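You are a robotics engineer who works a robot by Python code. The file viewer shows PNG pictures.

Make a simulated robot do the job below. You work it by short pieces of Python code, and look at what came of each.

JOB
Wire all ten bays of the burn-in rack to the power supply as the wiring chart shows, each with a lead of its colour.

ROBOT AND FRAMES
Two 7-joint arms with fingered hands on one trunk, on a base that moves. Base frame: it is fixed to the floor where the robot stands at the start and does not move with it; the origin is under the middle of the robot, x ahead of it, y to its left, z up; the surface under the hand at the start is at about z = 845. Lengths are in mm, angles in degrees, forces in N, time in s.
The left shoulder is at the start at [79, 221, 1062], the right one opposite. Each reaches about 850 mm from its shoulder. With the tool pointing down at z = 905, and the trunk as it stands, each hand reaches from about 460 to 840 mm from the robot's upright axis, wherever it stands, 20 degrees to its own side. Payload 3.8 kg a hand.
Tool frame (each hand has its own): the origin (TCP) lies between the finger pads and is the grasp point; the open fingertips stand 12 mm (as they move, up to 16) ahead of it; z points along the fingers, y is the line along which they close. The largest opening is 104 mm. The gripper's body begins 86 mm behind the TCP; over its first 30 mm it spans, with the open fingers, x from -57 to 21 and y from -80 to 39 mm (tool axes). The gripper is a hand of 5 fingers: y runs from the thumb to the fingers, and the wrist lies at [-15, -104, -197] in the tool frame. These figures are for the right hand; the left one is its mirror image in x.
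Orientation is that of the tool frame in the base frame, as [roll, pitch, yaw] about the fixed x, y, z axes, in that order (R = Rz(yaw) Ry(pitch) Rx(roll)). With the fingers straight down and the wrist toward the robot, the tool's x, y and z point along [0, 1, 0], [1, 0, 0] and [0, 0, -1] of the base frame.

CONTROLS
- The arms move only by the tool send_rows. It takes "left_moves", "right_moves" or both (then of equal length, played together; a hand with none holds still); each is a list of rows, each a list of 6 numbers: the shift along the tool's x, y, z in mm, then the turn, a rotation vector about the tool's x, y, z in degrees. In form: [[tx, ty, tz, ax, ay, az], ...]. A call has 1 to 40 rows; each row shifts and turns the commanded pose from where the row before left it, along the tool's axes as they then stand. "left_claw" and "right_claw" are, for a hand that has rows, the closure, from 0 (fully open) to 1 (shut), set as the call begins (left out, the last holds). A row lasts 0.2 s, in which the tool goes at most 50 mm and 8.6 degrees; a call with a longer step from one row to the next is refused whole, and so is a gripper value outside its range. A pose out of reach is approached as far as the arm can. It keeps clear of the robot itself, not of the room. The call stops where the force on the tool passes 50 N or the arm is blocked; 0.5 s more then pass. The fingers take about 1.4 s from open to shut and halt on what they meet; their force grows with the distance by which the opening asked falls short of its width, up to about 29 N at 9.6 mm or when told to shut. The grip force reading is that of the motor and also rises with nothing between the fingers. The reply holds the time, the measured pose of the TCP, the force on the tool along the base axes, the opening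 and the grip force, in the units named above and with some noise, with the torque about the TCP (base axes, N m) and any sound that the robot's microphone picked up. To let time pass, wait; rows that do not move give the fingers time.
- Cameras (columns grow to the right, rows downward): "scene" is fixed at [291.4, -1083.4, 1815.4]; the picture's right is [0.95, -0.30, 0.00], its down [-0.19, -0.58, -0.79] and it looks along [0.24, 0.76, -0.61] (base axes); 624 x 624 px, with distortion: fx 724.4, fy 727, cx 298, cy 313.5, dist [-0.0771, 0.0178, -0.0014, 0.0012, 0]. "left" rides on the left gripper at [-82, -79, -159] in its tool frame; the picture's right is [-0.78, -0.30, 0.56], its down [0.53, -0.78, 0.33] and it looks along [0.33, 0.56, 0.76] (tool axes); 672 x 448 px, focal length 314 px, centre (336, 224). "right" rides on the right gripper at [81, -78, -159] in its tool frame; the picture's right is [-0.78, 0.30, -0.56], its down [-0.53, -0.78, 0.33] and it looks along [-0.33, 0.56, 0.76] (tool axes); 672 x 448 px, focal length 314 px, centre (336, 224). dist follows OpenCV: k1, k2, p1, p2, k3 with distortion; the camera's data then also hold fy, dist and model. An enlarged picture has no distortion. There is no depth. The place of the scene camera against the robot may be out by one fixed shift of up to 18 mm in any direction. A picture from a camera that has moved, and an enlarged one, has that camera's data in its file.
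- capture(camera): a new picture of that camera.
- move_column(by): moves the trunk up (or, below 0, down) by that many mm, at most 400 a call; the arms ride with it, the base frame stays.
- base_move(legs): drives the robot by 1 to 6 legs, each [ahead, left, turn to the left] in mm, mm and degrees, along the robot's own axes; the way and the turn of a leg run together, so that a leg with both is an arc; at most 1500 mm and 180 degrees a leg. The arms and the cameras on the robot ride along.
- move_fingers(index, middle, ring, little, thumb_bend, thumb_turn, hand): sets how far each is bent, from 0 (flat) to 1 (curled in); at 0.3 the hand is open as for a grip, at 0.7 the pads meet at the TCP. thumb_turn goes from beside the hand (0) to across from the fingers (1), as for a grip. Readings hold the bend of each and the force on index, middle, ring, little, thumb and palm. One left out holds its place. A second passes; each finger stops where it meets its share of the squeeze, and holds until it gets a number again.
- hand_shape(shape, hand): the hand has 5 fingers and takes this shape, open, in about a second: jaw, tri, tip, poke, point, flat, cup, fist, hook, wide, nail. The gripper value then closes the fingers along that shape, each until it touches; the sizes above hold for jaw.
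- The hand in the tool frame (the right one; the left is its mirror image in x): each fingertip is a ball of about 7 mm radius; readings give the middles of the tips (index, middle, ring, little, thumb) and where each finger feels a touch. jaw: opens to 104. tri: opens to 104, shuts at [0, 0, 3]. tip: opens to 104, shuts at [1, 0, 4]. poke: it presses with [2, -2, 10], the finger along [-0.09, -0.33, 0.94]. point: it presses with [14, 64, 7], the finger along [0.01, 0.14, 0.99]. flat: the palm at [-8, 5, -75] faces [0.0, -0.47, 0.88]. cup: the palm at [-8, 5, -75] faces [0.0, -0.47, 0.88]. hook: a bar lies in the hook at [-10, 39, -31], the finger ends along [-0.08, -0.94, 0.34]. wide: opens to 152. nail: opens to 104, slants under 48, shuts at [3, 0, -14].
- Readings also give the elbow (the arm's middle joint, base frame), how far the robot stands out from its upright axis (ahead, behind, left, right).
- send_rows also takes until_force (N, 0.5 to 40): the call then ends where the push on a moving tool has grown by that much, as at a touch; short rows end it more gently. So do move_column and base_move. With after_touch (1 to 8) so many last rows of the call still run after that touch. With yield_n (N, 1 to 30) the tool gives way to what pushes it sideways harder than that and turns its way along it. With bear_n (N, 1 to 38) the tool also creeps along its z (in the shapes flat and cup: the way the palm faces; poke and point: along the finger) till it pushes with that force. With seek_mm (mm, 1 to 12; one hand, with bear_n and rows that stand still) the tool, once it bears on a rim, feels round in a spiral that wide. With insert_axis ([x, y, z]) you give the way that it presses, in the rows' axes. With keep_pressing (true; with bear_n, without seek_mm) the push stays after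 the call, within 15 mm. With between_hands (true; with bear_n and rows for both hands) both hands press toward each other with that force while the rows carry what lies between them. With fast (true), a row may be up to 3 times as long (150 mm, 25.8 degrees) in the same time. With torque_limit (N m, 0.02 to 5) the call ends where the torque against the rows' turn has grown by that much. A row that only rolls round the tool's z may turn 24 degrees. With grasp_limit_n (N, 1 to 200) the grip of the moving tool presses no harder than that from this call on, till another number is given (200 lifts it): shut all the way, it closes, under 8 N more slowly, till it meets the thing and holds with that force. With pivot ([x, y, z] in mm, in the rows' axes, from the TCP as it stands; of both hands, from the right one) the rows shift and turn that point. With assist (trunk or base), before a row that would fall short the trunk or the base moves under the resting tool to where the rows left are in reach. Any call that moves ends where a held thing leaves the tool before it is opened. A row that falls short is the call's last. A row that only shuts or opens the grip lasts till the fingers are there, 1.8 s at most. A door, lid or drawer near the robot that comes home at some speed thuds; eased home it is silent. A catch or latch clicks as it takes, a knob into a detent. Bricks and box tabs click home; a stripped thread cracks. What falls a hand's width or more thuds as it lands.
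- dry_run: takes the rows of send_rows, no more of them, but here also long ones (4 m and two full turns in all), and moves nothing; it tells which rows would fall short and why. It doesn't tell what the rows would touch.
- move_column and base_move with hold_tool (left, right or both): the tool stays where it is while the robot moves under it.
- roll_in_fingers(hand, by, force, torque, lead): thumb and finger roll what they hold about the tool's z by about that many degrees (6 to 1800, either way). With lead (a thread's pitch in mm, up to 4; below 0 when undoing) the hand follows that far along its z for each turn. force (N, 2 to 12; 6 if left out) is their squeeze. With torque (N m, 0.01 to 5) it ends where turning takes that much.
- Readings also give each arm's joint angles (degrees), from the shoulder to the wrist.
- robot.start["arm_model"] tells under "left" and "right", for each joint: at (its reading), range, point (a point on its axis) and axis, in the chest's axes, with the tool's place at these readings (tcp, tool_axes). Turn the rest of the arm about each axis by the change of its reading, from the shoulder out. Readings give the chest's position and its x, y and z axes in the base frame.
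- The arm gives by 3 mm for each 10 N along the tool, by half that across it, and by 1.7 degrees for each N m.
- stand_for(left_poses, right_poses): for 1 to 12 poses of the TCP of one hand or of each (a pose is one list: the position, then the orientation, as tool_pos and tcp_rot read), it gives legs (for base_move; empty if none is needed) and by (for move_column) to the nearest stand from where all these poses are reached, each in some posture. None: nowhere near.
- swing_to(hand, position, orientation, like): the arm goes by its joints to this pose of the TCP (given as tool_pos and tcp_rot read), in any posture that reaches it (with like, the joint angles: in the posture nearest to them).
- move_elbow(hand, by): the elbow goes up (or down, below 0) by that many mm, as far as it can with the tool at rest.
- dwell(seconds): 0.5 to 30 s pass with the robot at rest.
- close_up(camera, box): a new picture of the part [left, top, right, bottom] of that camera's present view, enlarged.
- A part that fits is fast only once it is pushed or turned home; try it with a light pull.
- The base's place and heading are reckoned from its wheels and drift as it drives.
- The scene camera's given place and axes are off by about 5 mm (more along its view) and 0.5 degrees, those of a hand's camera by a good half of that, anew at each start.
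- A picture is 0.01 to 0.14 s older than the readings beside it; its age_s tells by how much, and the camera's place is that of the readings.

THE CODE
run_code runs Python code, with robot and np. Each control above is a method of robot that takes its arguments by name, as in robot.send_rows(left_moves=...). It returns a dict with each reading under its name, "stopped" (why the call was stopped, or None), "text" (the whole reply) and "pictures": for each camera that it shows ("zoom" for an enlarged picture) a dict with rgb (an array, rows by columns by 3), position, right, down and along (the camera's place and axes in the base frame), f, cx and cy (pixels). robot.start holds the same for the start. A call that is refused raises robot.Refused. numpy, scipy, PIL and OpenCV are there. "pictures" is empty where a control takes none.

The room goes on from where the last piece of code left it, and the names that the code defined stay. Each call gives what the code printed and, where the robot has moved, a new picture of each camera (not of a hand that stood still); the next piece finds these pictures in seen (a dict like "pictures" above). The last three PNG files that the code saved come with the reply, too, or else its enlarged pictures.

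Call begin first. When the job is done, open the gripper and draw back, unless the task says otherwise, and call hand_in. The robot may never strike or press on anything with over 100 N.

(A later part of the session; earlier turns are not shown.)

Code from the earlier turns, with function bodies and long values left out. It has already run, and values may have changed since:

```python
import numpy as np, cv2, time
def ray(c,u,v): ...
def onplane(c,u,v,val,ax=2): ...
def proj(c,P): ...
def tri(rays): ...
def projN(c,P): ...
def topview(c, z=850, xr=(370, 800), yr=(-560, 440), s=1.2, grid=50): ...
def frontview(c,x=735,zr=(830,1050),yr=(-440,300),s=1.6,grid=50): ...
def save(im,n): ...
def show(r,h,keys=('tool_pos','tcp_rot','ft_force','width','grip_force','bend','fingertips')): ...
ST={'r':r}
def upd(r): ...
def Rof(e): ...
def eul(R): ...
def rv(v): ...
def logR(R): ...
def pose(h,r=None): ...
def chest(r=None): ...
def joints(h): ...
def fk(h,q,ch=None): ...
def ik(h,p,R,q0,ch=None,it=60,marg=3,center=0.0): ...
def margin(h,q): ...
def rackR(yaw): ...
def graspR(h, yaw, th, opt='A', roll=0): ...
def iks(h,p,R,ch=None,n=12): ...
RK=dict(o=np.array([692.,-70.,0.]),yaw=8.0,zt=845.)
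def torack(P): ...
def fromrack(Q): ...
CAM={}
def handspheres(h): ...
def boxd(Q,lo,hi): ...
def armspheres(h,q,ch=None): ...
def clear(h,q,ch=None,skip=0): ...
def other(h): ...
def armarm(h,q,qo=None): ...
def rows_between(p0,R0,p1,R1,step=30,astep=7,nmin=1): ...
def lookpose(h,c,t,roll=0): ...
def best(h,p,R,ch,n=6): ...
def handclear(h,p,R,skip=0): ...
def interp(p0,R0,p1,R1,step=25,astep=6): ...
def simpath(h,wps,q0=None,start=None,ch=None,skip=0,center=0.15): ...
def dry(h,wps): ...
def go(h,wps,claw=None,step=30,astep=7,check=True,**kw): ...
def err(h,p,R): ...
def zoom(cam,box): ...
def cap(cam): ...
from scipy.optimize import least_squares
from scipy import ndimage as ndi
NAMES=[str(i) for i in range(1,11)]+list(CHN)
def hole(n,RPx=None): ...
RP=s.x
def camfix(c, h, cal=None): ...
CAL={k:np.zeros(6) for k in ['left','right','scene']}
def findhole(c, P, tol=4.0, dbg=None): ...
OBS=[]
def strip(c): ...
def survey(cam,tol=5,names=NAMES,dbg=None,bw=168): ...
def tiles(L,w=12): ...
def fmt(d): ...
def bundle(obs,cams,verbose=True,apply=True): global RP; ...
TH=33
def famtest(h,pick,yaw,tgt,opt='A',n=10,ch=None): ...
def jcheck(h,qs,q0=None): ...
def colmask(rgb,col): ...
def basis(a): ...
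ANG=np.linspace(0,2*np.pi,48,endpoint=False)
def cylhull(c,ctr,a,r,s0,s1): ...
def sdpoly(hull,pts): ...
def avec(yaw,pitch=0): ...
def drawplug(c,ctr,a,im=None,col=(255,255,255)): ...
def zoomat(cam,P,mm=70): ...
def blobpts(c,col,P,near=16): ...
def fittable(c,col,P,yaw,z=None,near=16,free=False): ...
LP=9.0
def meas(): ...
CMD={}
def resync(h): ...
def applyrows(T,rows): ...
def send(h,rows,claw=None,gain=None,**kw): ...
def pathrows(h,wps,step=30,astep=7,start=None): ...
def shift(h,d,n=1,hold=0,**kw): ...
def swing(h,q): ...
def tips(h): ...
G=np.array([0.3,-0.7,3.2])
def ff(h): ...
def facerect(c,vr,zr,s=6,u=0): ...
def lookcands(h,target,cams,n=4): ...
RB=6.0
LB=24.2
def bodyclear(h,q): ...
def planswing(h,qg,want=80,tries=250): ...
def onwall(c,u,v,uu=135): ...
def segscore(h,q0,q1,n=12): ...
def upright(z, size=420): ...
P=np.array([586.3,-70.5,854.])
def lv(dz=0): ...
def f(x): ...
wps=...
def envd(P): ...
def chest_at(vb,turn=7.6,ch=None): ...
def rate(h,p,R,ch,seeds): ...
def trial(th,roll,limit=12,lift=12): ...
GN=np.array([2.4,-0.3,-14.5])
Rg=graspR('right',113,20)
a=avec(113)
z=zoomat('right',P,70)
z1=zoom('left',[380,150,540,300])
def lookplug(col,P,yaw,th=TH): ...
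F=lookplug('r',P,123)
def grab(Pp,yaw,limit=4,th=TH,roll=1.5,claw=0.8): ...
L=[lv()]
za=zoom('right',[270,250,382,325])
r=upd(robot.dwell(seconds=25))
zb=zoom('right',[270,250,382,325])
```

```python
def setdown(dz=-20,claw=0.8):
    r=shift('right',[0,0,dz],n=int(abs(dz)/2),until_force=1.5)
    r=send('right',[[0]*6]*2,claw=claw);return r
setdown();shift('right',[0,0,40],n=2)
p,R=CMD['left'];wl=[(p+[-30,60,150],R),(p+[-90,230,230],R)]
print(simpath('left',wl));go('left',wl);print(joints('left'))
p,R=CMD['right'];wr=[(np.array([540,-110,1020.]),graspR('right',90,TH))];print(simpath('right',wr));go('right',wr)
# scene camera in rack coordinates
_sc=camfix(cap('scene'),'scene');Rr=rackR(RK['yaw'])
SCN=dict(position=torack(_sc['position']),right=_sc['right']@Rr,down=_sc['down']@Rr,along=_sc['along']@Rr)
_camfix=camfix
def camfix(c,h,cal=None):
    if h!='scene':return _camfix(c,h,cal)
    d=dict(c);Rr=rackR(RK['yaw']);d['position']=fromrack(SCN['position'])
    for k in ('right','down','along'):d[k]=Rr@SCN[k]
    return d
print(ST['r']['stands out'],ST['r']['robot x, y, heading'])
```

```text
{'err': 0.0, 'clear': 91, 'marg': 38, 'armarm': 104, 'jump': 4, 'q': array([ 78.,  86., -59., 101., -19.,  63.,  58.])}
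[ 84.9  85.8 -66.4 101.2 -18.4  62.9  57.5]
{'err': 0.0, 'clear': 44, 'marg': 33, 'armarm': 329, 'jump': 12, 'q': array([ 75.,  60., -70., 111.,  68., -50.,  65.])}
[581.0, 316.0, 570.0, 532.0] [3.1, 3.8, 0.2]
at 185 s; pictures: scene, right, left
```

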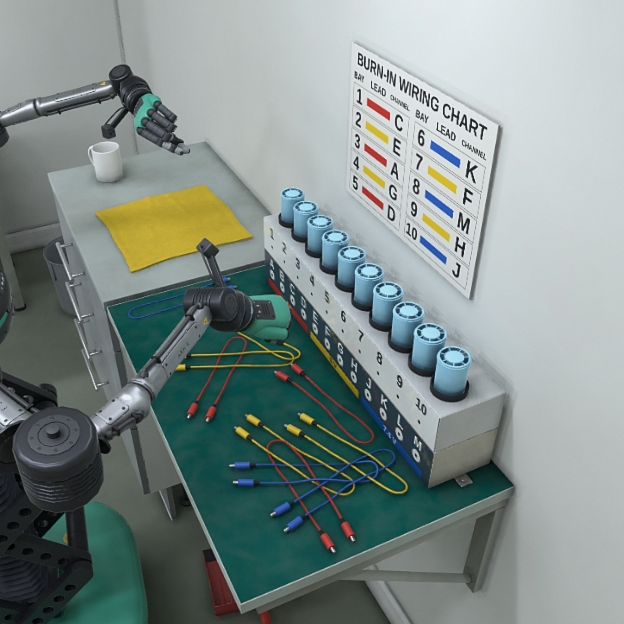

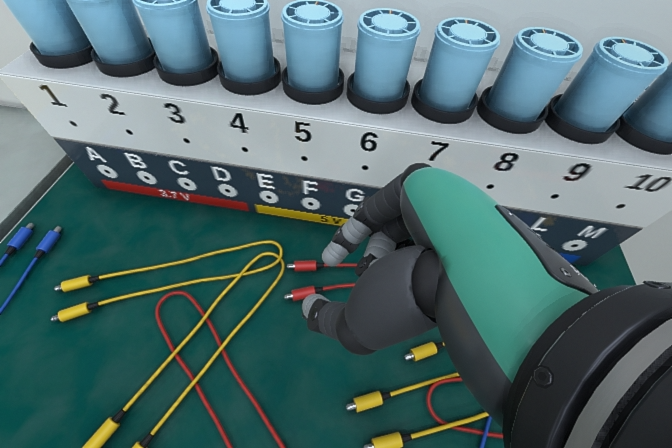

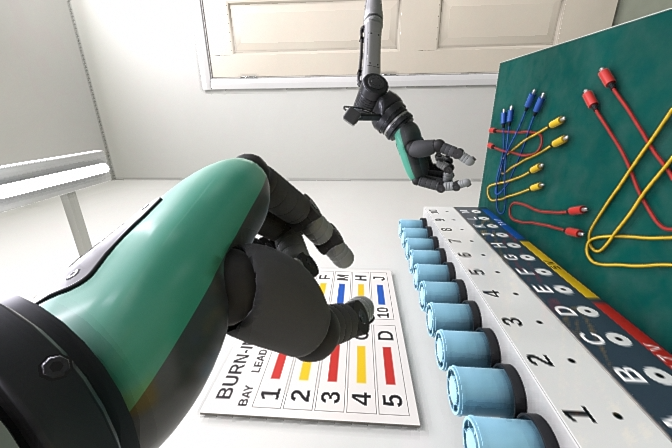

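```python
def locate(tol=6,apply=True,names=NAMES):
    global RP
    n0=len(OBS);survey('right',tol=tol,names=names);obs=OBS[n0:]
    def f(x):
        rp=RP.copy();rp[:3]+=x[:3];rp[5:7]+=x[3]
        return np.concatenate([(proj(camfix(o['c'],'right'),hole(o['n'],rp))-o['uv'])*((hole(o['n'])-o['c']['position'])@o['c']['along'])/o['c']['f'] for o in obs]+[[x[3]*0.3]])
    s=least_squares(f,np.zeros(4),loss='soft_l1',f_scale=0.4);print('locate',[o['n'] for o in obs],s.x,'rms',np.sqrt((s.fun**2).mean()).round(2))
    return s.x
def shiftrack(x):
    RP[:3]+=x[:3];RK['o']=np.array([RP[0],RP[1],0]);RK['yaw']=RP[2]
send('right',[[0]*6]*2)
X0=locate()
def basemove(legs):
    r=upd(robot.base_move(legs=legs));print('base',r['stopped'],r['robot x, y, heading'],torack(np.r_[r['robot x, y, heading'][:2],0]))
    resync('left');resync('right')
    if r['stopped']:raise RuntimeError('base stopped')
basemove([[0,0,7.6]])
basemove([[0,245,0]])
X1=locate(tol=8)
save(np.zeros((8,8,3),np.uint8),'a.png')
```

```text
locate ['2', '3', 'A', 'B', 'C', '4', '5', 'D', 'E', 'F', '6', '8', '9', '10', 'M'] [-0.84  0.8   0.13 -0.83] rms 0.23
base None [-1.6, -2.4, 7.8] [-679.3   161.42    0.  ]
base None [-35.9, 242.2, 7.5] [-680.1   408.41    0.  ]
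locate ['1', '4'] [-1.76 -2.9   0.21  0.69] rms 0.1
at 189 s; pictures: scene, right, left, a.png
```

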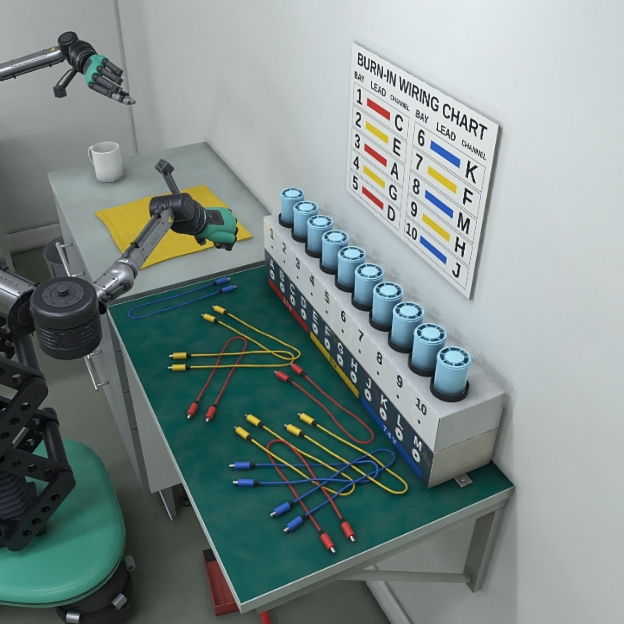

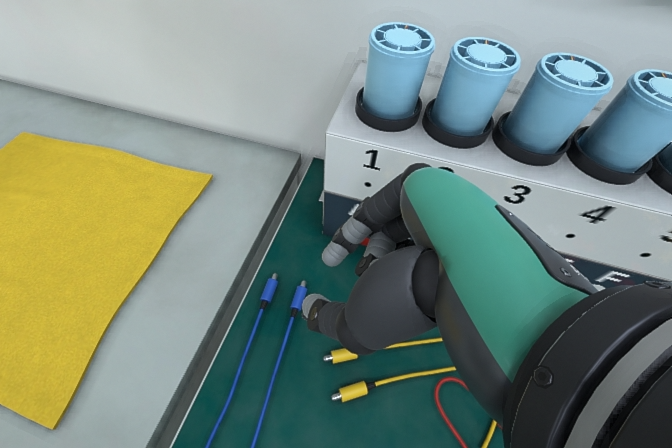

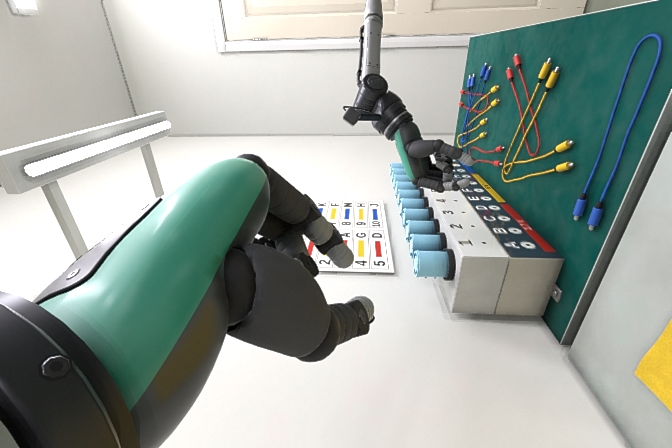

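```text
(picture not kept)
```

```python
def safego(wps,minclear=12,skip=0,**kw):
    s=simpath('right',wps,skip=skip)
    if s['err']>4 or s['clear']<minclear or s['armarm']<30: print('UNSAFE',s);raise RuntimeError('unsafe')
    return go('right',wps,**kw)
def relocate():
    vb=torack(np.r_[ST['r']['robot x, y, heading'][:2],0])[1]
    safego([(fromrack([-160,min(40,vb-190),1020]),graspR('right',90,TH))]);send('right',[[0]*6]*2)
    x=locate(tol=9);x=x-X0*[1,1,1,0];shiftrack(x);return x
relocate()
F=lookplug('r',(585.8,-67.6),123);print(F['x'],F['inl'])
r=grab(F['p'],F['x'][2],limit=3)
r=shift('right',[0,0,30],n=4,hold=1);ff('right')
NT=lambda th:np.array([-np.sin(np.radians(th)),0,np.cos(np.radians(th))])
CT=G+4*NT(TH)
def standoff(n,gap=25,th=TH,roll=1.5):
    Rg=graspR('right',RP[2],th,roll=roll);return hole(n)-avec(RP[2])*(gap+LP+LB/2)-Rg@CT,Rg
def turnpath(p0,y0,p1,y1,k=3,th=TH):
    return [(p0+(p1-p0)*t,graspR('right',y0+(y1-y0)*t,th,roll=1.5)) for t in np.linspace(0,1,k+1)[1:]]
so=standoff('C')
wps=turnpath(CMD['right'][0],F['x'][2],so[0]-avec(RP[2])*45+[0,0,10],RP[2])+[so]
print(simpath('right',wps))
r=safego(wps,step=20,astep=6);send('right',[[0]*6]);ff('right')
Pc=CMD['right'][0]+CMD['right'][1]@CT;mid=(Pc+hole('C'))/2
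zr=zoomat('right',mid,70);zs=zoomat('scene',mid,70)
save(np.hstack([drawplug(zr,Pc,avec(RP[2])),drawplug(zs,Pc,avec(RP[2]))[88:536]]),'a.png')
```

```text
locate ['2', '3', 'A', 'B', 'C', '4', '5', 'D', 'E', '7', '9', 'L', 'M'] [-2.31 -2.16  0.07 -1.5 ] rms 0.18
DRY: right hand would fall short: row 1 (row 1: the arm is stretched; short by 17.0 mm and 3.0 degrees; the last pose is in reach with the trunk moved by -50.0 mm; with assist the robot looks for a place from which the rows are in reach)
right fingertips at the last pose, as now bent (base frame): [[620.0, -88.0, 882.0], [622.0, -129.0, 921.0], [630.0, -147.0, 919.0], [636.0, -158.0, 918.0], [590.0, -110.0, 883.0]]
Traceback (most recent call last):
  File "code43", line 11, in <module>
    F=lookplug('r',(585.8,-67.6),123);print(F['x'],F['inl'])
  File "code40", line 6, in lookplug
    go('right',[(np.array([P[0],P[1],RK['zt']+6+32])-38*a,Rg)]);send('right',[[0]*6])
    ~~^^^^^^^^^^^^^^^^^^^^^^^^^^^^^^^^^^^^^^^^^^^^^^^^^^^^^^^^^
  File "code10", line 7, in go
    print('DRY:',d['text'][:600]);raise RuntimeError('not in reach')
                                  ^^^^^^^^^^^^^^^^^^^^^^^^^^^^^^^^^^
RuntimeError: not in reach
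at 192 s; pictures: scene, right, 350_zoom.png, 351_zoom.png, 352_zoom.png
```

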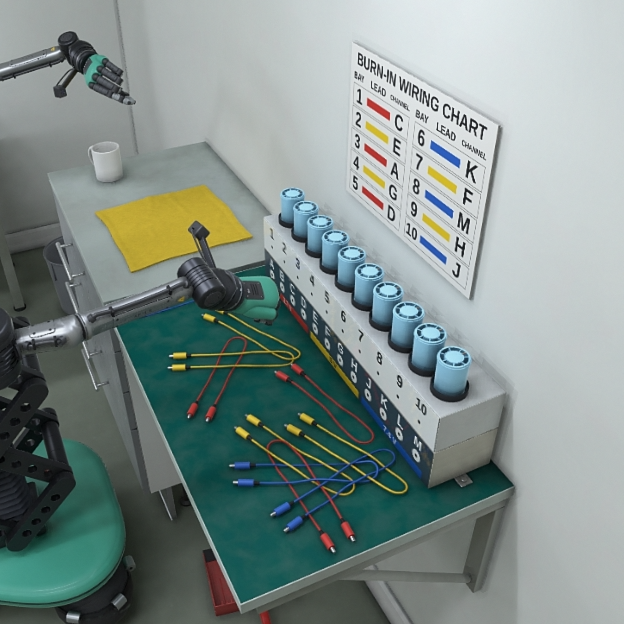

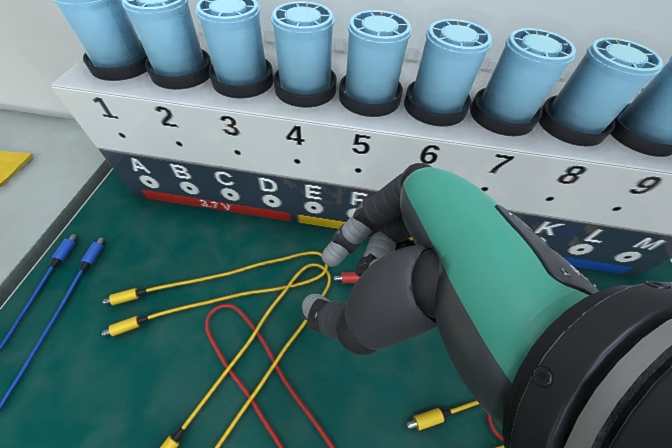

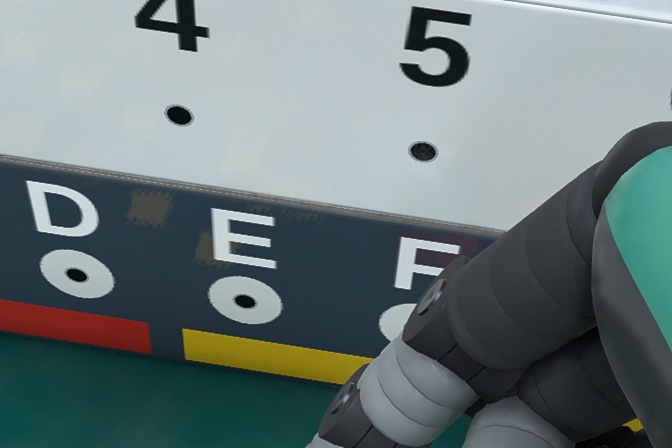

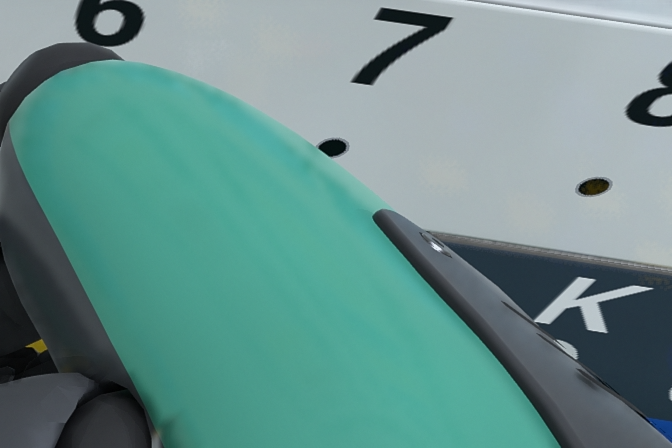

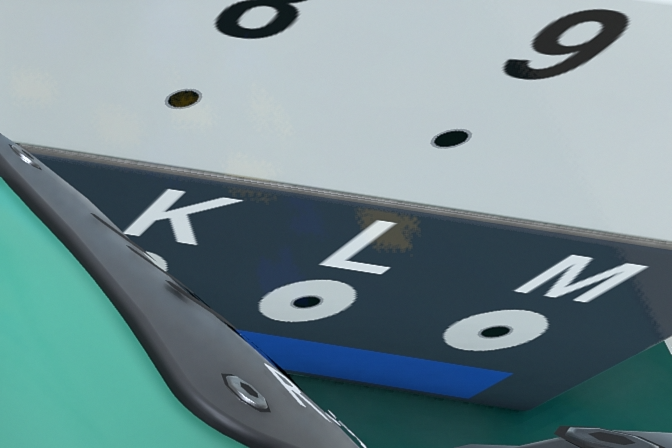

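```python
def tiny(): save(np.zeros((4,4,3),np.uint8),'a.png')
r=upd(robot.move_column(by=-50));resync('left');resync('right');print(r['stopped'],r['chest position'],r['stands out']);CH2=chest()
Pp=np.array([584.5,-70.5,854.]);Rg=graspR('right',123,TH,roll=1.5)
w1=[(Pp+[0,0,32]-38*avec(123),Rg),(Pp+[0,0,4],Rg),(Pp+[0,0,35],Rg)]
NT=lambda th:np.array([-np.sin(np.radians(th)),0,np.cos(np.radians(th))])
CT=G+4*NT(TH)
def standoff(n,gap=25,th=TH,roll=1.5):
    Rg=graspR('right',RP[2],th,roll=roll);return hole(n)-avec(RP[2])*(gap+LP+LB/2)-Rg@CT,Rg
def turnpath(p0,y0,p1,y1,k=3,th=TH):
    return [(p0+(p1-p0)*t,graspR('right',y0+(y1-y0)*t,th,roll=1.5)) for t in np.linspace(0,1,k+1)[1:]]
for n in 'CA':
    so=standoff(n);wps=w1+turnpath(w1[-1][0],123,so[0]-avec(RP[2])*45+[0,0,10],RP[2])+[so,standoff(n,-9)]
    print(n,simpath('right',wps,skip=13),dry('right',wps)['text'][:300])
```

```text
None [-23.0, 241.9, 1151.5] [565.0, 331.0, 572.0, 570.0]
C {'err': 0.0, 'clear': 24, 'marg': 2, 'armarm': 301, 'jump': 29, 'q': array([ 48.,   4., -23.,  80., -26., -98., 111.])} every row is in reach
right fingertips at the last pose, as now bent (base frame): [[658.0, 95.0, 889.0], [620.0, 111.0, 928.0], [601.0, 111.0, 926.0], [588.0, 111.0, 925.0], [652.0, 132.0, 891.0]]
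A {'err': 0.0, 'clear': 24, 'marg': 2, 'armarm': 198, 'jump': 29, 'q': array([  51.,  -10.,  -25.,   69.,  -36., -100.,  117.])} every row is in reach
right fingertips at the last pose, as now bent (base frame): [[643.0, 202.0, 889.0], [605.0, 218.0, 928.0], [586.0, 219.0, 926.0], [573.0, 218.0, 925.0], [637.0, 239.0, 890.0]]
at 194 s; pictures: scene, right, left
```

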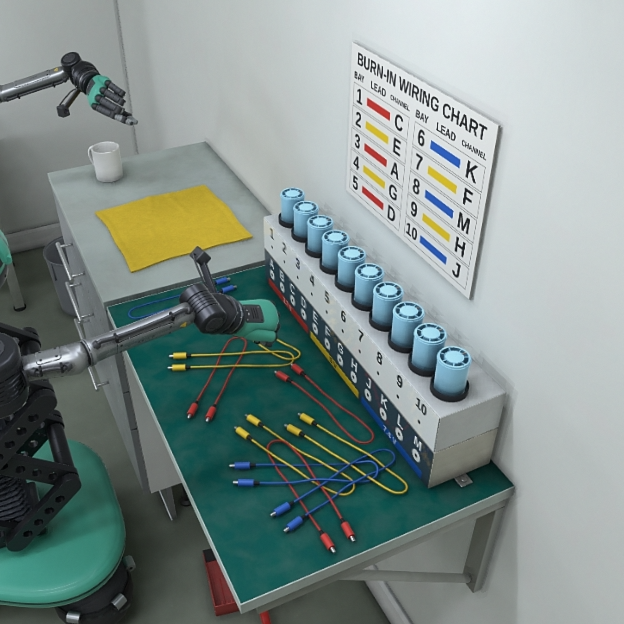

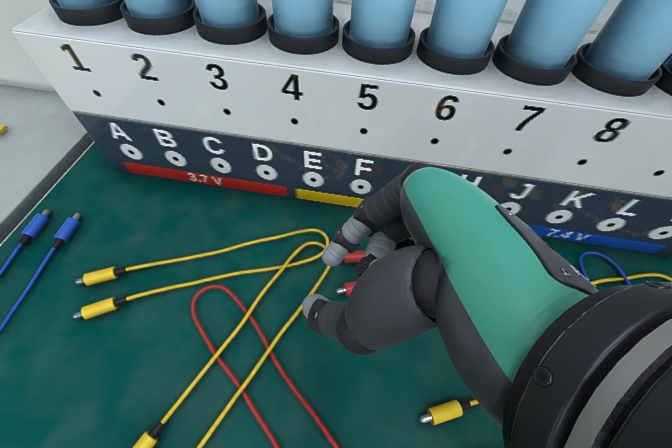

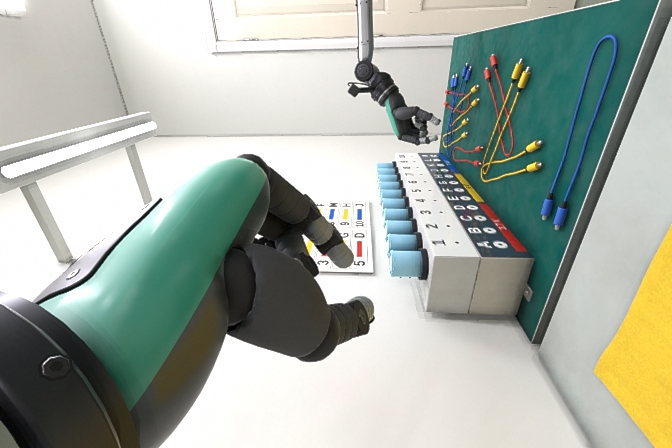

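```python
def lookplug(col,P,yaw,th=TH,back=33):
    Rg=graspR('right',yaw,th,roll=1.5);a=avec(yaw)
    go('right',[(np.array([P[0],P[1],RK['zt']+6+32])-back*a,Rg)]);send('right',[[0]*6])
    z=zoomat('right',np.array([P[0],P[1],RK['zt']+6]),70);return fittable(z,col,P,yaw)
def elbowc():
    q=joints('right');P_,r_=armspheres('right',q);d=envd(P_)-r_;return round(d[-7:].min())
def carry(wps,step=20,astep=6):
    s=simpath('right',wps,skip=13);d=dry('right',wps)['text']
    if 'every row is in reach' not in d or s['clear']<10 or s['armarm']<30: print(s,d[:400]);raise RuntimeError('unsafe')
    for w in wps:
        go('right',[w],step=step,astep=astep,check=False)
        if elbowc()<20:
            print('elbow low',elbowc(),ST['r']['right_elbow']);upd(robot.move_elbow(hand='right',by=30));print(' ->',elbowc())
F=lookplug('r',Pp,123);print(F['x'],F['inl'])
r=grab(F['p'],F['x'][2],limit=3)
r=shift('right',[0,0,30],n=4,hold=1);ff('right')
so=standoff('C')
wps=turnpath(CMD['right'][0],F['x'][2],so[0]-avec(RP[2])*45+[0,0,10],RP[2])+[so]
carry(wps);send('right',[[0]*6]);ff('right');print(joints('right'),elbowc())
Pc=CMD['right'][0]+CMD['right'][1]@CT;mid=(Pc+hole('C'))/2
zr=zoomat('right',mid,70);zs=zoomat('scene',mid,70)
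save(np.hstack([drawplug(zr,Pc,avec(RP[2])),drawplug(zs,Pc,avec(RP[2]))[88:536]]),'a.png')
```

```text
[586.23 -70.06 121.55] 0.9090909090909091
 F [0.0, 0.7, 4.2] w 18.5 grip 0.0 ff [4.4, 0.1, 0.1, 0.1, 0.1, 0.0] tips [[-0.3, 16.0, 4.5], [-0.1, -18.1, 2.3]] z 858.6 stop None
 F [-0.1, 0.2, 2.3] w 9.5 grip 3.5 ff [3.6, 0.0, 0.1, 0.1, 4.1, 0.2] tips [[1.9, 8.7, 4.6], [0.1, -13.7, 2.7]] z 857.2 stop None
[[-1.4, 5.9, 6.9], None, None, None, [-2.0, -10.5, 6.1]]
 F [0.0, 0.6, 0.8] w 9.2 grip 2.6 ff [2.2, 0.0, 0.0, 0.0, 2.3, 0.1] tips [[1.9, 8.7, 4.6], [0.1, -13.7, 2.7]] z 887.3 stop None
 F [-0.2, 0.9, -0.3] w 9.3 grip 2.9 ff [2.1, 0.0, 0.0, 0.1, 2.0, 0.0] tips [[1.9, 8.7, 4.6], [0.2, -13.2, 1.5]] z 895.1 stop None
[  71.4   33.2  -69.7   90.9   21.1 -104.5  145.6] 133
at 212 s; pictures: scene, right, a.png
```

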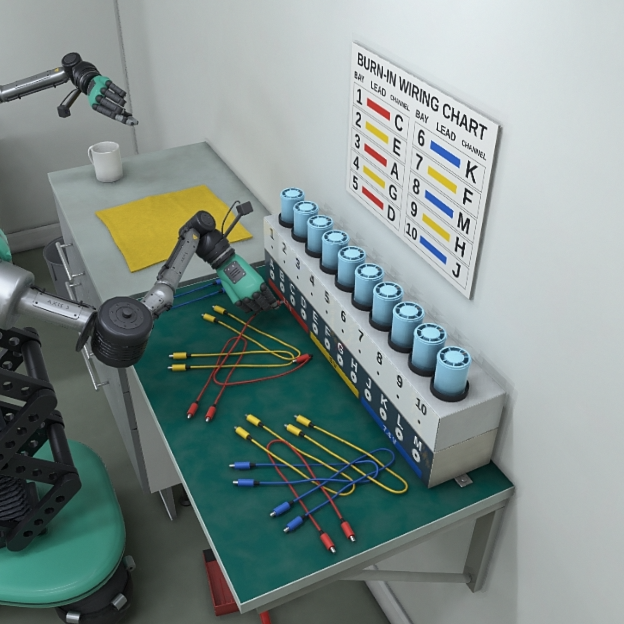

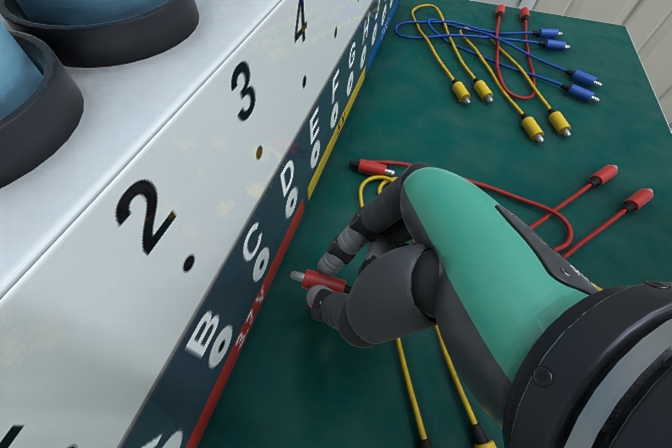

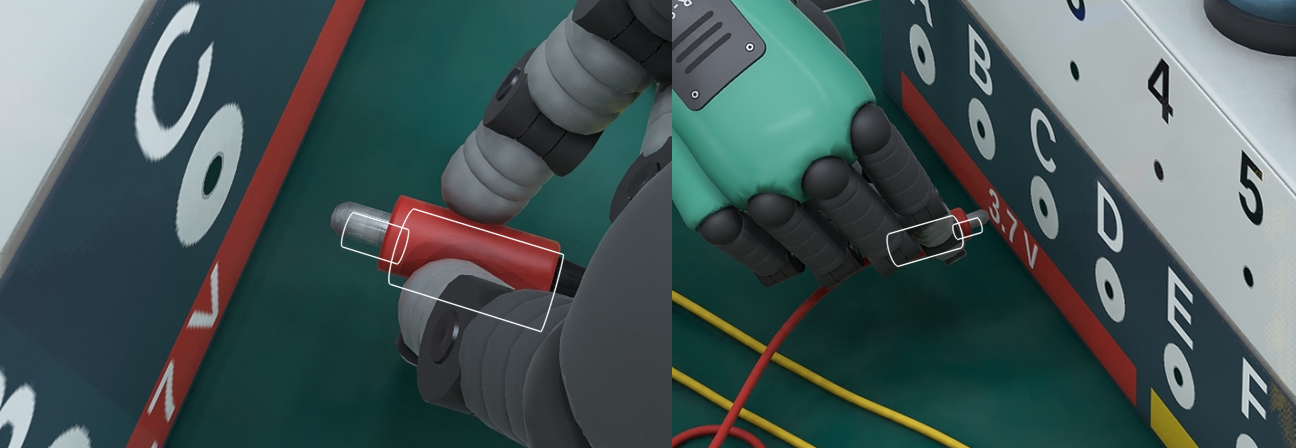

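```python
def anchor(z,n,tol=5):
    o=findhole(z,hole(n),tol)
    if o is None:return z,None
    d=dict(z);off=hole(n)-o[1];ray_=hole(n)-z['position'];ray_/=np.linalg.norm(ray_);off=off-ray_*(off@ray_)
    d['position']=z['position']+off;return d,off
def greenmask(rgb):
    hsv=cv2.cvtColor(np.ascontiguousarray(rgb),cv2.COLOR_RGB2HSV).astype(int);return (hsv[...,0]>62)&(hsv[...,0]<98)&(hsv[...,1]>75)
def edgepts(c,col,Pc,a,near=4.0):
    sc=c['f']/((Pc-c['position'])@c['along']);rgb=cv2.GaussianBlur(np.ascontiguousarray(c['rgb']),(0,0),0.7)
    m=colmask(rgb,col).astype(np.uint8);m=cv2.morphologyEx(m,cv2.MORPH_CLOSE,np.ones((3,3),np.uint8))
    g=greenmask(rgb).astype(np.uint8);gd=cv2.dilate(cv2.erode(g,np.ones((2,2),np.uint8)),cv2.getStructuringElement(cv2.MORPH_ELLIPSE,(9,9)))
    hull=cylhull(c,Pc,a,RB,-LB/2,LB/2)
    n,lab=cv2.connectedComponents(m);inside=np.zeros_like(m);cv2.fillConvexPoly(inside,np.round(hull).astype(np.int32),1)
    cnt=np.bincount(lab[inside>0],minlength=n);cnt[0]=0
    if cnt.max()<10:return np.zeros((0,2)),sc
    mm=np.isin(lab,np.nonzero(cnt>0.2*cnt.max())[0]).astype(np.uint8)
    cs,_=cv2.findContours(mm,cv2.RETR_EXTERNAL,cv2.CHAIN_APPROX_NONE);pts=np.vstack([k[:,0] for k in cs])
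    pts=pts[gd[pts[:,1],pts[:,0]]>0].astype(float)
    if len(pts)==0:return pts,sc
    return pts[np.abs(sdpoly(hull,pts))/sc<near],sc
def fit2(views,col,Pc,yaw,pitch=0,sig=(2.0,2.0,2.5,4,6)):
    x0=np.r_[Pc,yaw,pitch];x=x0.copy()
    for near,fs in ((4.5,1.0),(1.5,0.3)):
        E=[edgepts(c,col,x[:3],avec(x[3],x[4]),near) for c in views]
        def f(x):
            res=[]
            for c,(pts,sc) in zip(views,E):
                if len(pts):
                    d=(sdpoly(cylhull(c,x[:3],avec(x[3],x[4]),RB+0.05,-LB/2-0.1,LB/2+0.1),pts)+0.5)/sc
                    res.append(np.sign(d)*np.sqrt(np.log1p((d/fs)**2))*fs/0.2*np.sqrt(min(1,1.0/sc)))
            return np.concatenate(res+[(x-x0)/np.array(sig)])
        s=least_squares(f,x);x=s.x
    C=np.linalg.inv(s.jac.T@s.jac);a=avec(x[3],x[4])
    return dict(c=x[:3],a=a,yaw=x[3],pitch=x[4],tip=x[:3]+a*(LB/2+LP),sd=np.sqrt(np.diag(C)),n=[len(e[0]) for e in E],E=E)
def overlay(c,F,i,P,w=420,h=320,mag=1):
    im=np.ascontiguousarray(c['rgb']).copy();d=dict(c)
    if mag!=1:
        im=cv2.resize(im,None,fx=mag,fy=mag,interpolation=cv2.INTER_CUBIC);d['f']=c['f']*mag;d['cx']=(c['cx']+0.5)*mag-0.5;d['cy']=(c['cy']+0.5)*mag-0.5
        if 'fy' in d:d['fy']=c['fy']*mag
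    if F is not None:
        im=drawplug(d,F['c'],F['a'],im)
        for p_ in F['E'][i][0][::3]: im[int((p_[1]+0.5)*mag),int((p_[0]+0.5)*mag)]=(0,255,255)
    uv=proj(d,P);H_,W_=im.shape[:2];u0=int(np.clip(uv[0]-w/2,0,W_-w));v0=int(np.clip(uv[1]-h/2,0,H_-h));return im[v0:v0+h,u0:u0+w]
def measure(n,col,ct=None,pitch=0,dyaw=0):
    Pc=CMD['right'][0]+CMD['right'][1]@(CT if ct is None else ct);mid=Pc*0.55+hole(n)*0.45
    zr,o1=anchor(zoomat('right',mid,60),n);zs,o2=anchor(zoomat('scene',mid,70),n)
    if o1 is not None:Pc=Pc+o1
    F=fit2([zr,zs],col,Pc,RP[2]+dyaw,pitch);F['off']=(o1,o2);F['views']=(zr,zs)
    F['rel']=torack(F['tip'])-torack(hole(n))
    F['im']=np.hstack([overlay(zr,F,0,F['c']+F['a']*10,520,320),overlay(zs,F,1,F['tip'],420,320,2.5)])
    print(n,'tip rel',F['rel'],'yaw',round(F['yaw']-RP[2],1),'pitch',round(F['pitch'],1),'sd',F['sd'],'n',F['n'],'off',o1,o2)
    return F
M=measure('C','r');save(M['im'],'a.png')
```

```text
C tip rel [-22.96   0.65   4.62] yaw 3.1 pitch 8.3 sd [0.12 0.09 0.22 0.56 1.12] n [215, 31] off None [-0.    0.05  0.06]
at 212 s; pictures: a.png
```

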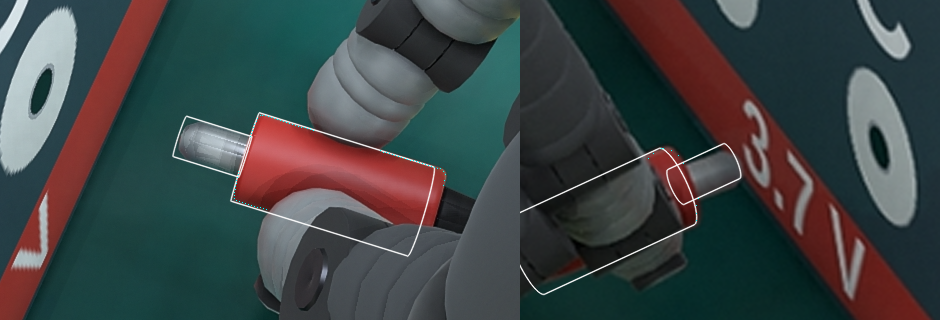

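```python
def anchoroff(cam,n,tol=5):
    z=zoomat(cam,hole(n),50);o=findhole(z,hole(n),tol)
    if o is None:return None
    off=hole(n)-o[1];ray_=hole(n)-z['position'];ray_/=np.linalg.norm(ray_);return off-ray_*(off@ray_)
def moved(z,off):
    d=dict(z);d['position']=z['position']+(0 if off is None else off);return d
def measure(n,col,ct=None,pitch=0,dyaw=0,quiet=False):
    Pc=CMD['right'][0]+CMD['right'][1]@(CT if ct is None else ct)
    o1=anchoroff('right',n);o2=anchoroff('scene',n)
    zr=zoomat('right',Pc+avec(RP[2])*10,50);zs=zoomat('scene',Pc+avec(RP[2])*20,70)
    # plug guess from its fixed place relative to the camera
    Rc=np.stack([zr['right'],zr['down'],zr['along']],1);cam_t=CAM['right']['p']+CAM['right']['R']@CAL['right'][:3]
    zr=moved(zr,o1);zs=moved(zs,o2);Pc=zr['position']+CMD['right'][1]@((CT if ct is None else ct)-cam_t)
    F=fit2([zr,zs],col,Pc,RP[2]+dyaw,pitch);F['off']=(o1,o2);F['views']=(zr,zs)
    F['ct']=cam_t+CMD['right'][1].T@(F['c']-zr['position'])
    F['rel']=torack(F['tip'])-torack(hole(n))
    F['im']=np.hstack([overlay(zr,F,0,F['c']+F['a']*10,520,320),overlay(zs,F,1,F['tip'],420,320,2.5)])
    if not quiet:print(n,'tip rel',F['rel'],'yaw',round(F['yaw']-RP[2],1),'pitch',round(F['pitch'],1),'sd',F['sd'],'n',F['n'],'off',o1,o2,'ct',F['ct'])
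    return F
for RB,LB in ((6.0,24.2),(6.1,24.6),(6.25,25.0)):
    M=measure('C','r')
    print([np.round(np.percentile(np.abs((sdpoly(cylhull(c,M['c'],M['a'],RB+.05,-LB/2-.1,LB/2+.1),e[0])+0.5)/e[1]),[50,90]),2) for c,e in zip(M['views'],M['E'])])
    save(M['im'],'a%d.png'%(RB*100))
```

```text
C tip rel [-23.     0.71   4.63] yaw 3.1 pitch 8.1 sd [0.13 0.09 0.22 0.57 1.17] n [257, 33] off None [-0.02  0.04  0.04] ct [-0.51  0.22  4.94]
[array([0.11, 0.33]), array([0.28, 0.94])]
C tip rel [-23.     0.77   4.43] yaw 3.1 pitch 7.9 sd [0.12 0.09 0.22 0.56 1.14] n [268, 33] off None [-0.02  0.03  0.03] ct [-0.77  0.18  4.96]
[array([0.1 , 0.55]), array([0.34, 0.97])]
C tip rel [-23.03   0.81   3.98] yaw 2.9 pitch 7.1 sd [0.13 0.09 0.23 0.56 1.16] n [270, 33] off None [-0.02  0.03  0.03] ct [-1.09  0.07  4.96]
[array([0.08, 0.8 ]), array([0.42, 1.03])]
at 212 s; pictures: a600.png, a610.png, a625.png
```

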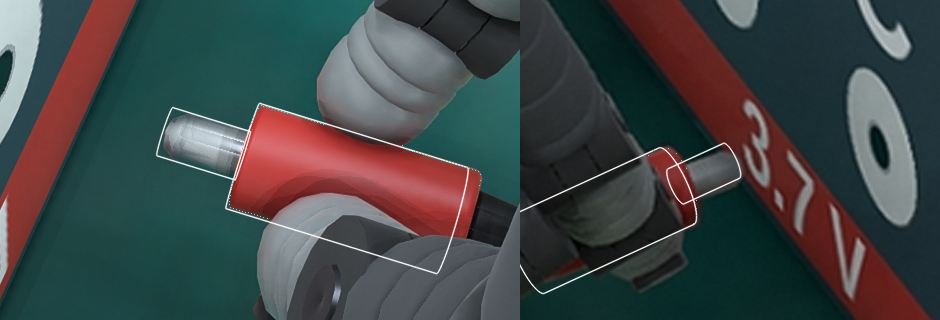

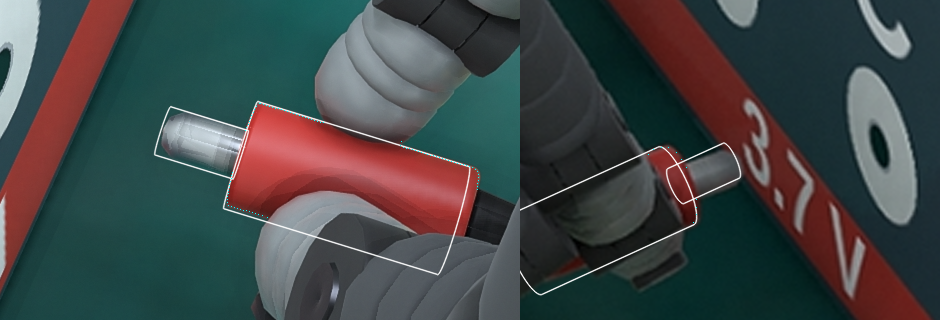

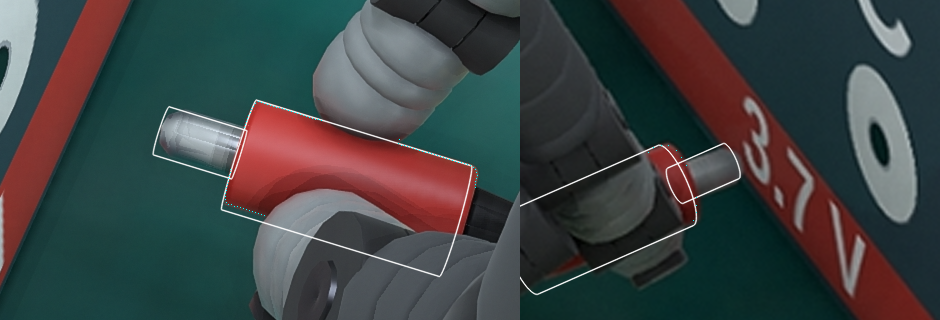

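```python
def findhole2(c,n,tol=6):
    P=hole(n);Rr=rackR(RP[2]);ring=P+3.25*(np.cos(ANG)[:,None]*Rr[:,1]+np.sin(ANG)[:,None]*Rr[:,2])
    uv=np.stack(projN(c,ring),1);A0=cv2.contourArea(uv);ev0=np.linalg.eigvalsh(np.cov(uv.T))/2;c0=proj(c,P);sc=c['f']/((P-c['position'])@c['along'])
    g=cv2.GaussianBlur(c['rgb'].astype(np.float32).mean(2),(0,0),0.6);H_,W_=g.shape;w=int((tol+6)*sc)
    u0=max(0,int(c0[0])-w);v0=max(0,int(c0[1])-w);g=g[v0:int(c0[1])+w,u0:int(c0[0])+w]
    if g.size<100:return None
    hi=np.percentile(g,90);best=None
    for fr in (0.55,0.45,0.65,0.35):
        lab,k=ndi.label(g<hi*fr)
        for i in range(1,k+1):
            m=lab==i;A=m.sum()
            if not 0.55*A0<A<1.6*A0 or m[0].any() or m[-1].any() or m[:,0].any() or m[:,-1].any():continue
            yy,xx=np.nonzero(m);ev=np.linalg.eigvalsh(np.cov(xx,yy))
            if A/(4*np.pi*np.sqrt(ev[0]*ev[1]))<0.94 or not 0.8<np.sqrt(ev[1]/ev0[1])<1.25:continue
            p=np.array([xx.mean()+u0,yy.mean()+v0]);dd=np.linalg.norm(p-c0)/sc
            if dd<tol and (best is None or dd<best[0]):best=(dd,p)
        if best:return best[1]
    return None
def anchoroff(cam,n,tol=6):
    z=zoomat(cam,hole(n),50);uv=findhole2(z,n,tol)
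    if uv is None:return None
    o,d=ray(z,*uv);w=hole(n)-o;return w-d*(w@d)
for RB,LB in ((6.0,24.2),(6.1,24.6),(6.25,25.0)):
    M=measure('C','r')
    print([np.round(np.percentile(np.abs((sdpoly(cylhull(c,M['c'],M['a'],RB+.05,-LB/2-.1,LB/2+.1),e[0])+0.5)/e[1]),[50,90]),2) for c,e in zip(M['views'],M['E'])])
    save(M['im'],'a%d.png'%(RB*100))
```

```text
C tip rel [-22.     1.16   2.22] yaw -0.2 pitch 0.4 sd [0.09 0.08 0.2  0.55 1.16] n [271, 33] off [ 1.24  1.62 -0.05] [-0.02  0.03  0.03] ct [-0.83  0.01  4.18]
[array([0.09, 0.28]), array([0.09, 0.4 ])]
C tip rel [-22.05   1.19   1.97] yaw -0.4 pitch -0.2 sd [0.08 0.09 0.2  0.54 1.12] n [267, 33] off [ 1.24  1.62 -0.05] [-0.03  0.04  0.04] ct [-1.05 -0.1   4.07]
[array([0.09, 0.45]), array([0.09, 0.44])]
C tip rel [-22.02   1.33   1.74] yaw -0.1 pitch 0.0 sd [0.07 0.08 0.18 0.47 0.97] n [269, 33] off [ 1.24  1.62 -0.05] [-0.02  0.03  0.03] ct [-1.37 -0.14  4.24]
[array([0.07, 0.75]), array([0.07, 0.53])]
at 212 s; pictures: a600.png, a610.png, a625.png
```

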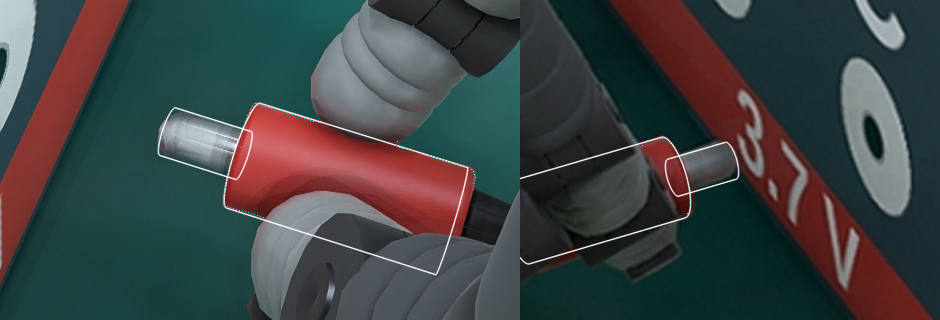

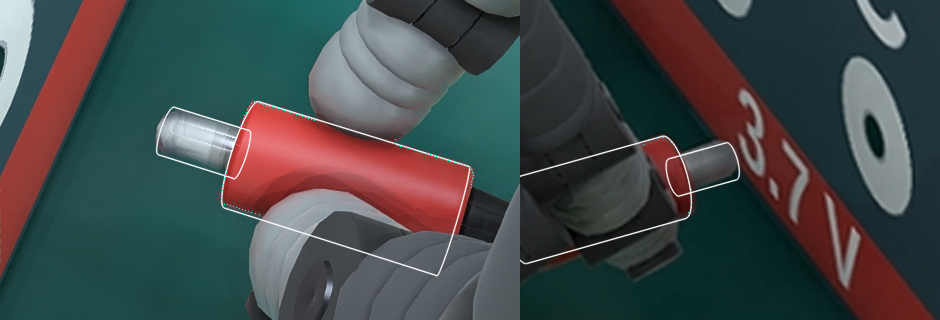

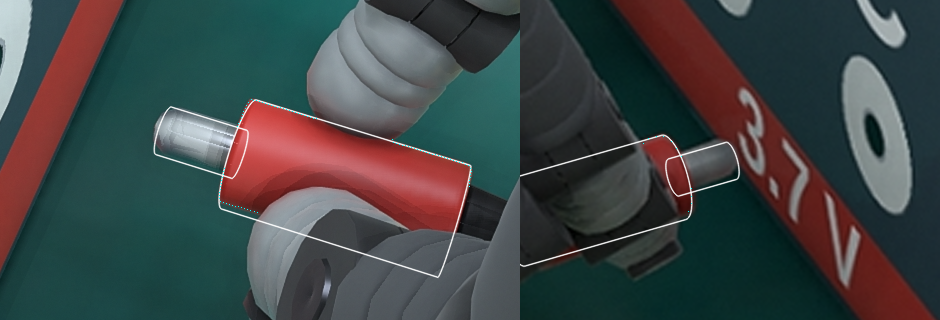

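```python
RB,LB,LP=6.0,24.8,9.3
def rshift(d,n=1,hold=1,**kw): return shift('right',rackR(RP[2])@np.array(d,float),n=n,hold=hold,**kw)
M=measure('C','r')
r=rshift([0,-M['rel'][1],-M['rel'][2]],hold=1);M=measure('C','r')
r=rshift([-3-M['rel'][0],-M['rel'][1],-M['rel'][2]],n=2,hold=1)
def viewfinal(n,gap=3,mm=40):
    H=hole(n);out=[];a=avec(RP[2])
    for cam,mag,w in (('right',1,420),('scene',2.5,420)):
        o=anchoroff(cam,n);z=moved(zoomat(cam,H-a*10,mm),o)
        Fk=dict(c=H-a*(gap+LP+LB/2),a=a,E=[(np.zeros((0,2)),1)]*2)
        out.append(overlay(z,Fk,0,H-a*10,w,320,mag))
    return np.hstack(out)
save(viewfinal('C'),'a.png');ff('right')
```

```text
C tip rel [-21.71   1.14   2.18] yaw -0.3 pitch 0.2 sd [0.08 0.08 0.19 0.51 1.08] n [270, 33] off [ 1.24  1.62 -0.05] [-0.02  0.03  0.03] ct [-1.08 -0.01  3.98]
C tip rel [-21.94   0.19  -0.52] yaw 0.1 pitch 1.1 sd [0.09 0.09 0.21 0.54 1.17] n [268, 31] off [-0.52  1.23 -0.63] [-0.02  0.03  0.03] ct [-1.55  0.24  5.08]
 F [-0.3, -0.4, -0.2] w 9.3 grip 2.8 ff [2.1, 0.1, 0.0, 0.0, 2.0, 0.0] tips [[1.9, 8.7, 4.6], [0.2, -13.2, 1.5]] z 892.6 stop None
at 213 s; pictures: scene, right, a.png
```

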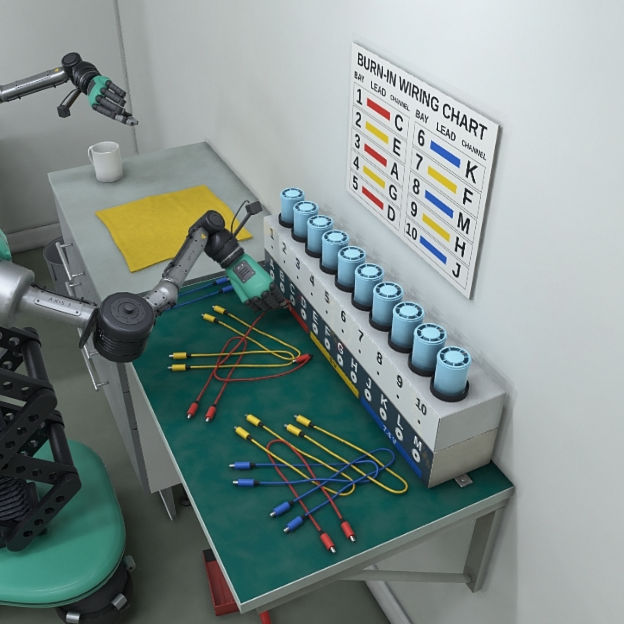

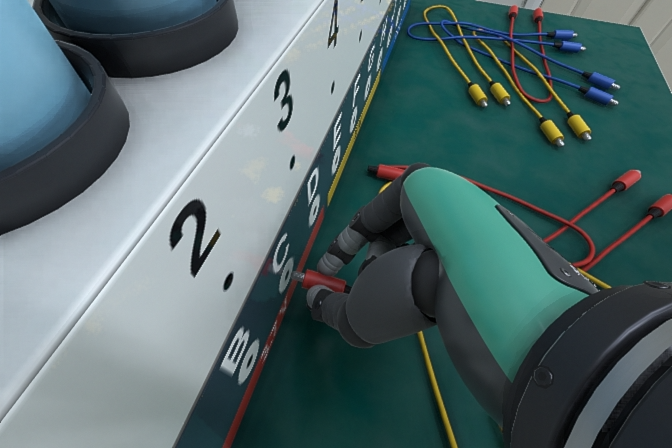

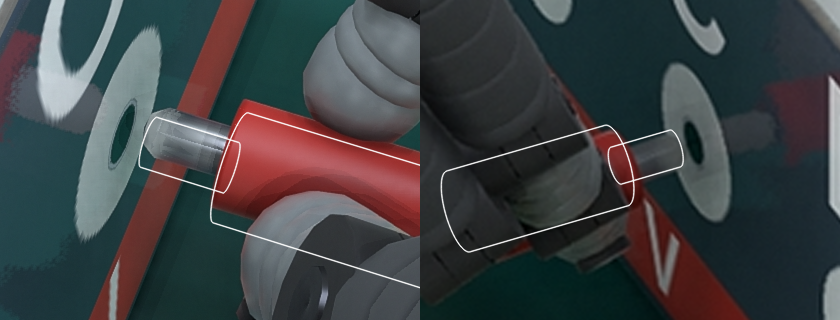

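```python
USED=set()
def pnp(n,rad=150,verbose=False):
    c0=camfix(cap('right'),'right');obs=[]
    for k in NAMES:
        if k in USED or np.linalg.norm(hole(k)-hole(n))>rad:continue
        uv=proj(c0,hole(k))
        if (hole(k)-c0['position'])@c0['along']<30 or not(8<uv[0]<664 and 8<uv[1]<440):continue
        z=zoomat('right',hole(k),45);p=findhole2(z,k,5)
        if p is not None: obs.append((k,z,p))
    if n not in [o[0] for o in obs]:return None
    def app(z,x):
        d=dict(z);d['position']=z['position']+x[:3];Rm=rv(x[3:])
        for k in ('right','down','along'):d[k]=Rm@z[k]
        return d
    def f(x):
        res=[]
        for k,z,p in obs:
            d=app(z,x);res.append((proj(d,hole(k))-p)*((hole(k)-z['position'])@z['along'])/z['f']/(0.04 if k==n else 0.15))
        return np.concatenate(res+[x[:3]/2.0,x[3:]/0.25])
    s=least_squares(f,np.zeros(6),loss='soft_l1');C=np.linalg.inv(s.jac.T@s.jac)
    if verbose:print('pnp',[o[0] for o in obs],s.x,'res',np.abs(s.fun[:-6]).max().round(2))
    return dict(app=lambda z:app(z,s.x),x=s.x,ks=[o[0] for o in obs],cam=app(c0,s.x))
def camR(c): return np.stack([c['right'],c['down'],c['along']],1)
def tiprel(n,M,verbose=False):
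    K=pnp(n,verbose=verbose)
    if K is None:return None,None
    c=K['cam'];tip=c['position']+camR(c)@M['tip_c'];return torack(tip)-torack(hole(n)),K
zr=M['views'][0];M['tip_c']=camR(zr).T@(M['tip']-zr['position']);M['a_c']=camR(zr).T@M['a']
rel,K=tiprel('C',M,True);print(rel)
for i in range(3):
    if np.hypot(rel[1],rel[2])<0.3:break
    rshift([0,-rel[1],-rel[2]],hold=1);rel,K=tiprel('C',M,True);print(rel)
save(viewfinal('C',-rel[0]),'a.png')
```

```text
pnp ['2', '3', '4', 'B', 'C', 'D', 'E'] [ 2.15  1.97  1.57 -0.04  0.05  0.07] res 0.59
[-2.78 -1.18  1.13]
pnp ['2', '3', '4', 'B', 'C', 'D', 'E'] [ 1.67  1.28 -0.18 -0.02  0.03 -0.  ] res 0.57
[-3.18  0.42 -0.7 ]
pnp ['2', '3', '4', 'B', 'C', 'D', 'E'] [ 1.64  1.3  -0.15 -0.01  0.03 -0.  ] res 0.61
[-2.91  0.42 -0.17]
pnp ['2', '3', '4', 'B', 'C', 'D', 'E'] [1.47 2.29 0.84 0.05 0.18 0.08] res 0.74
[-3.1  -0.21  0.52]
at 215 s; pictures: scene, a.png
```

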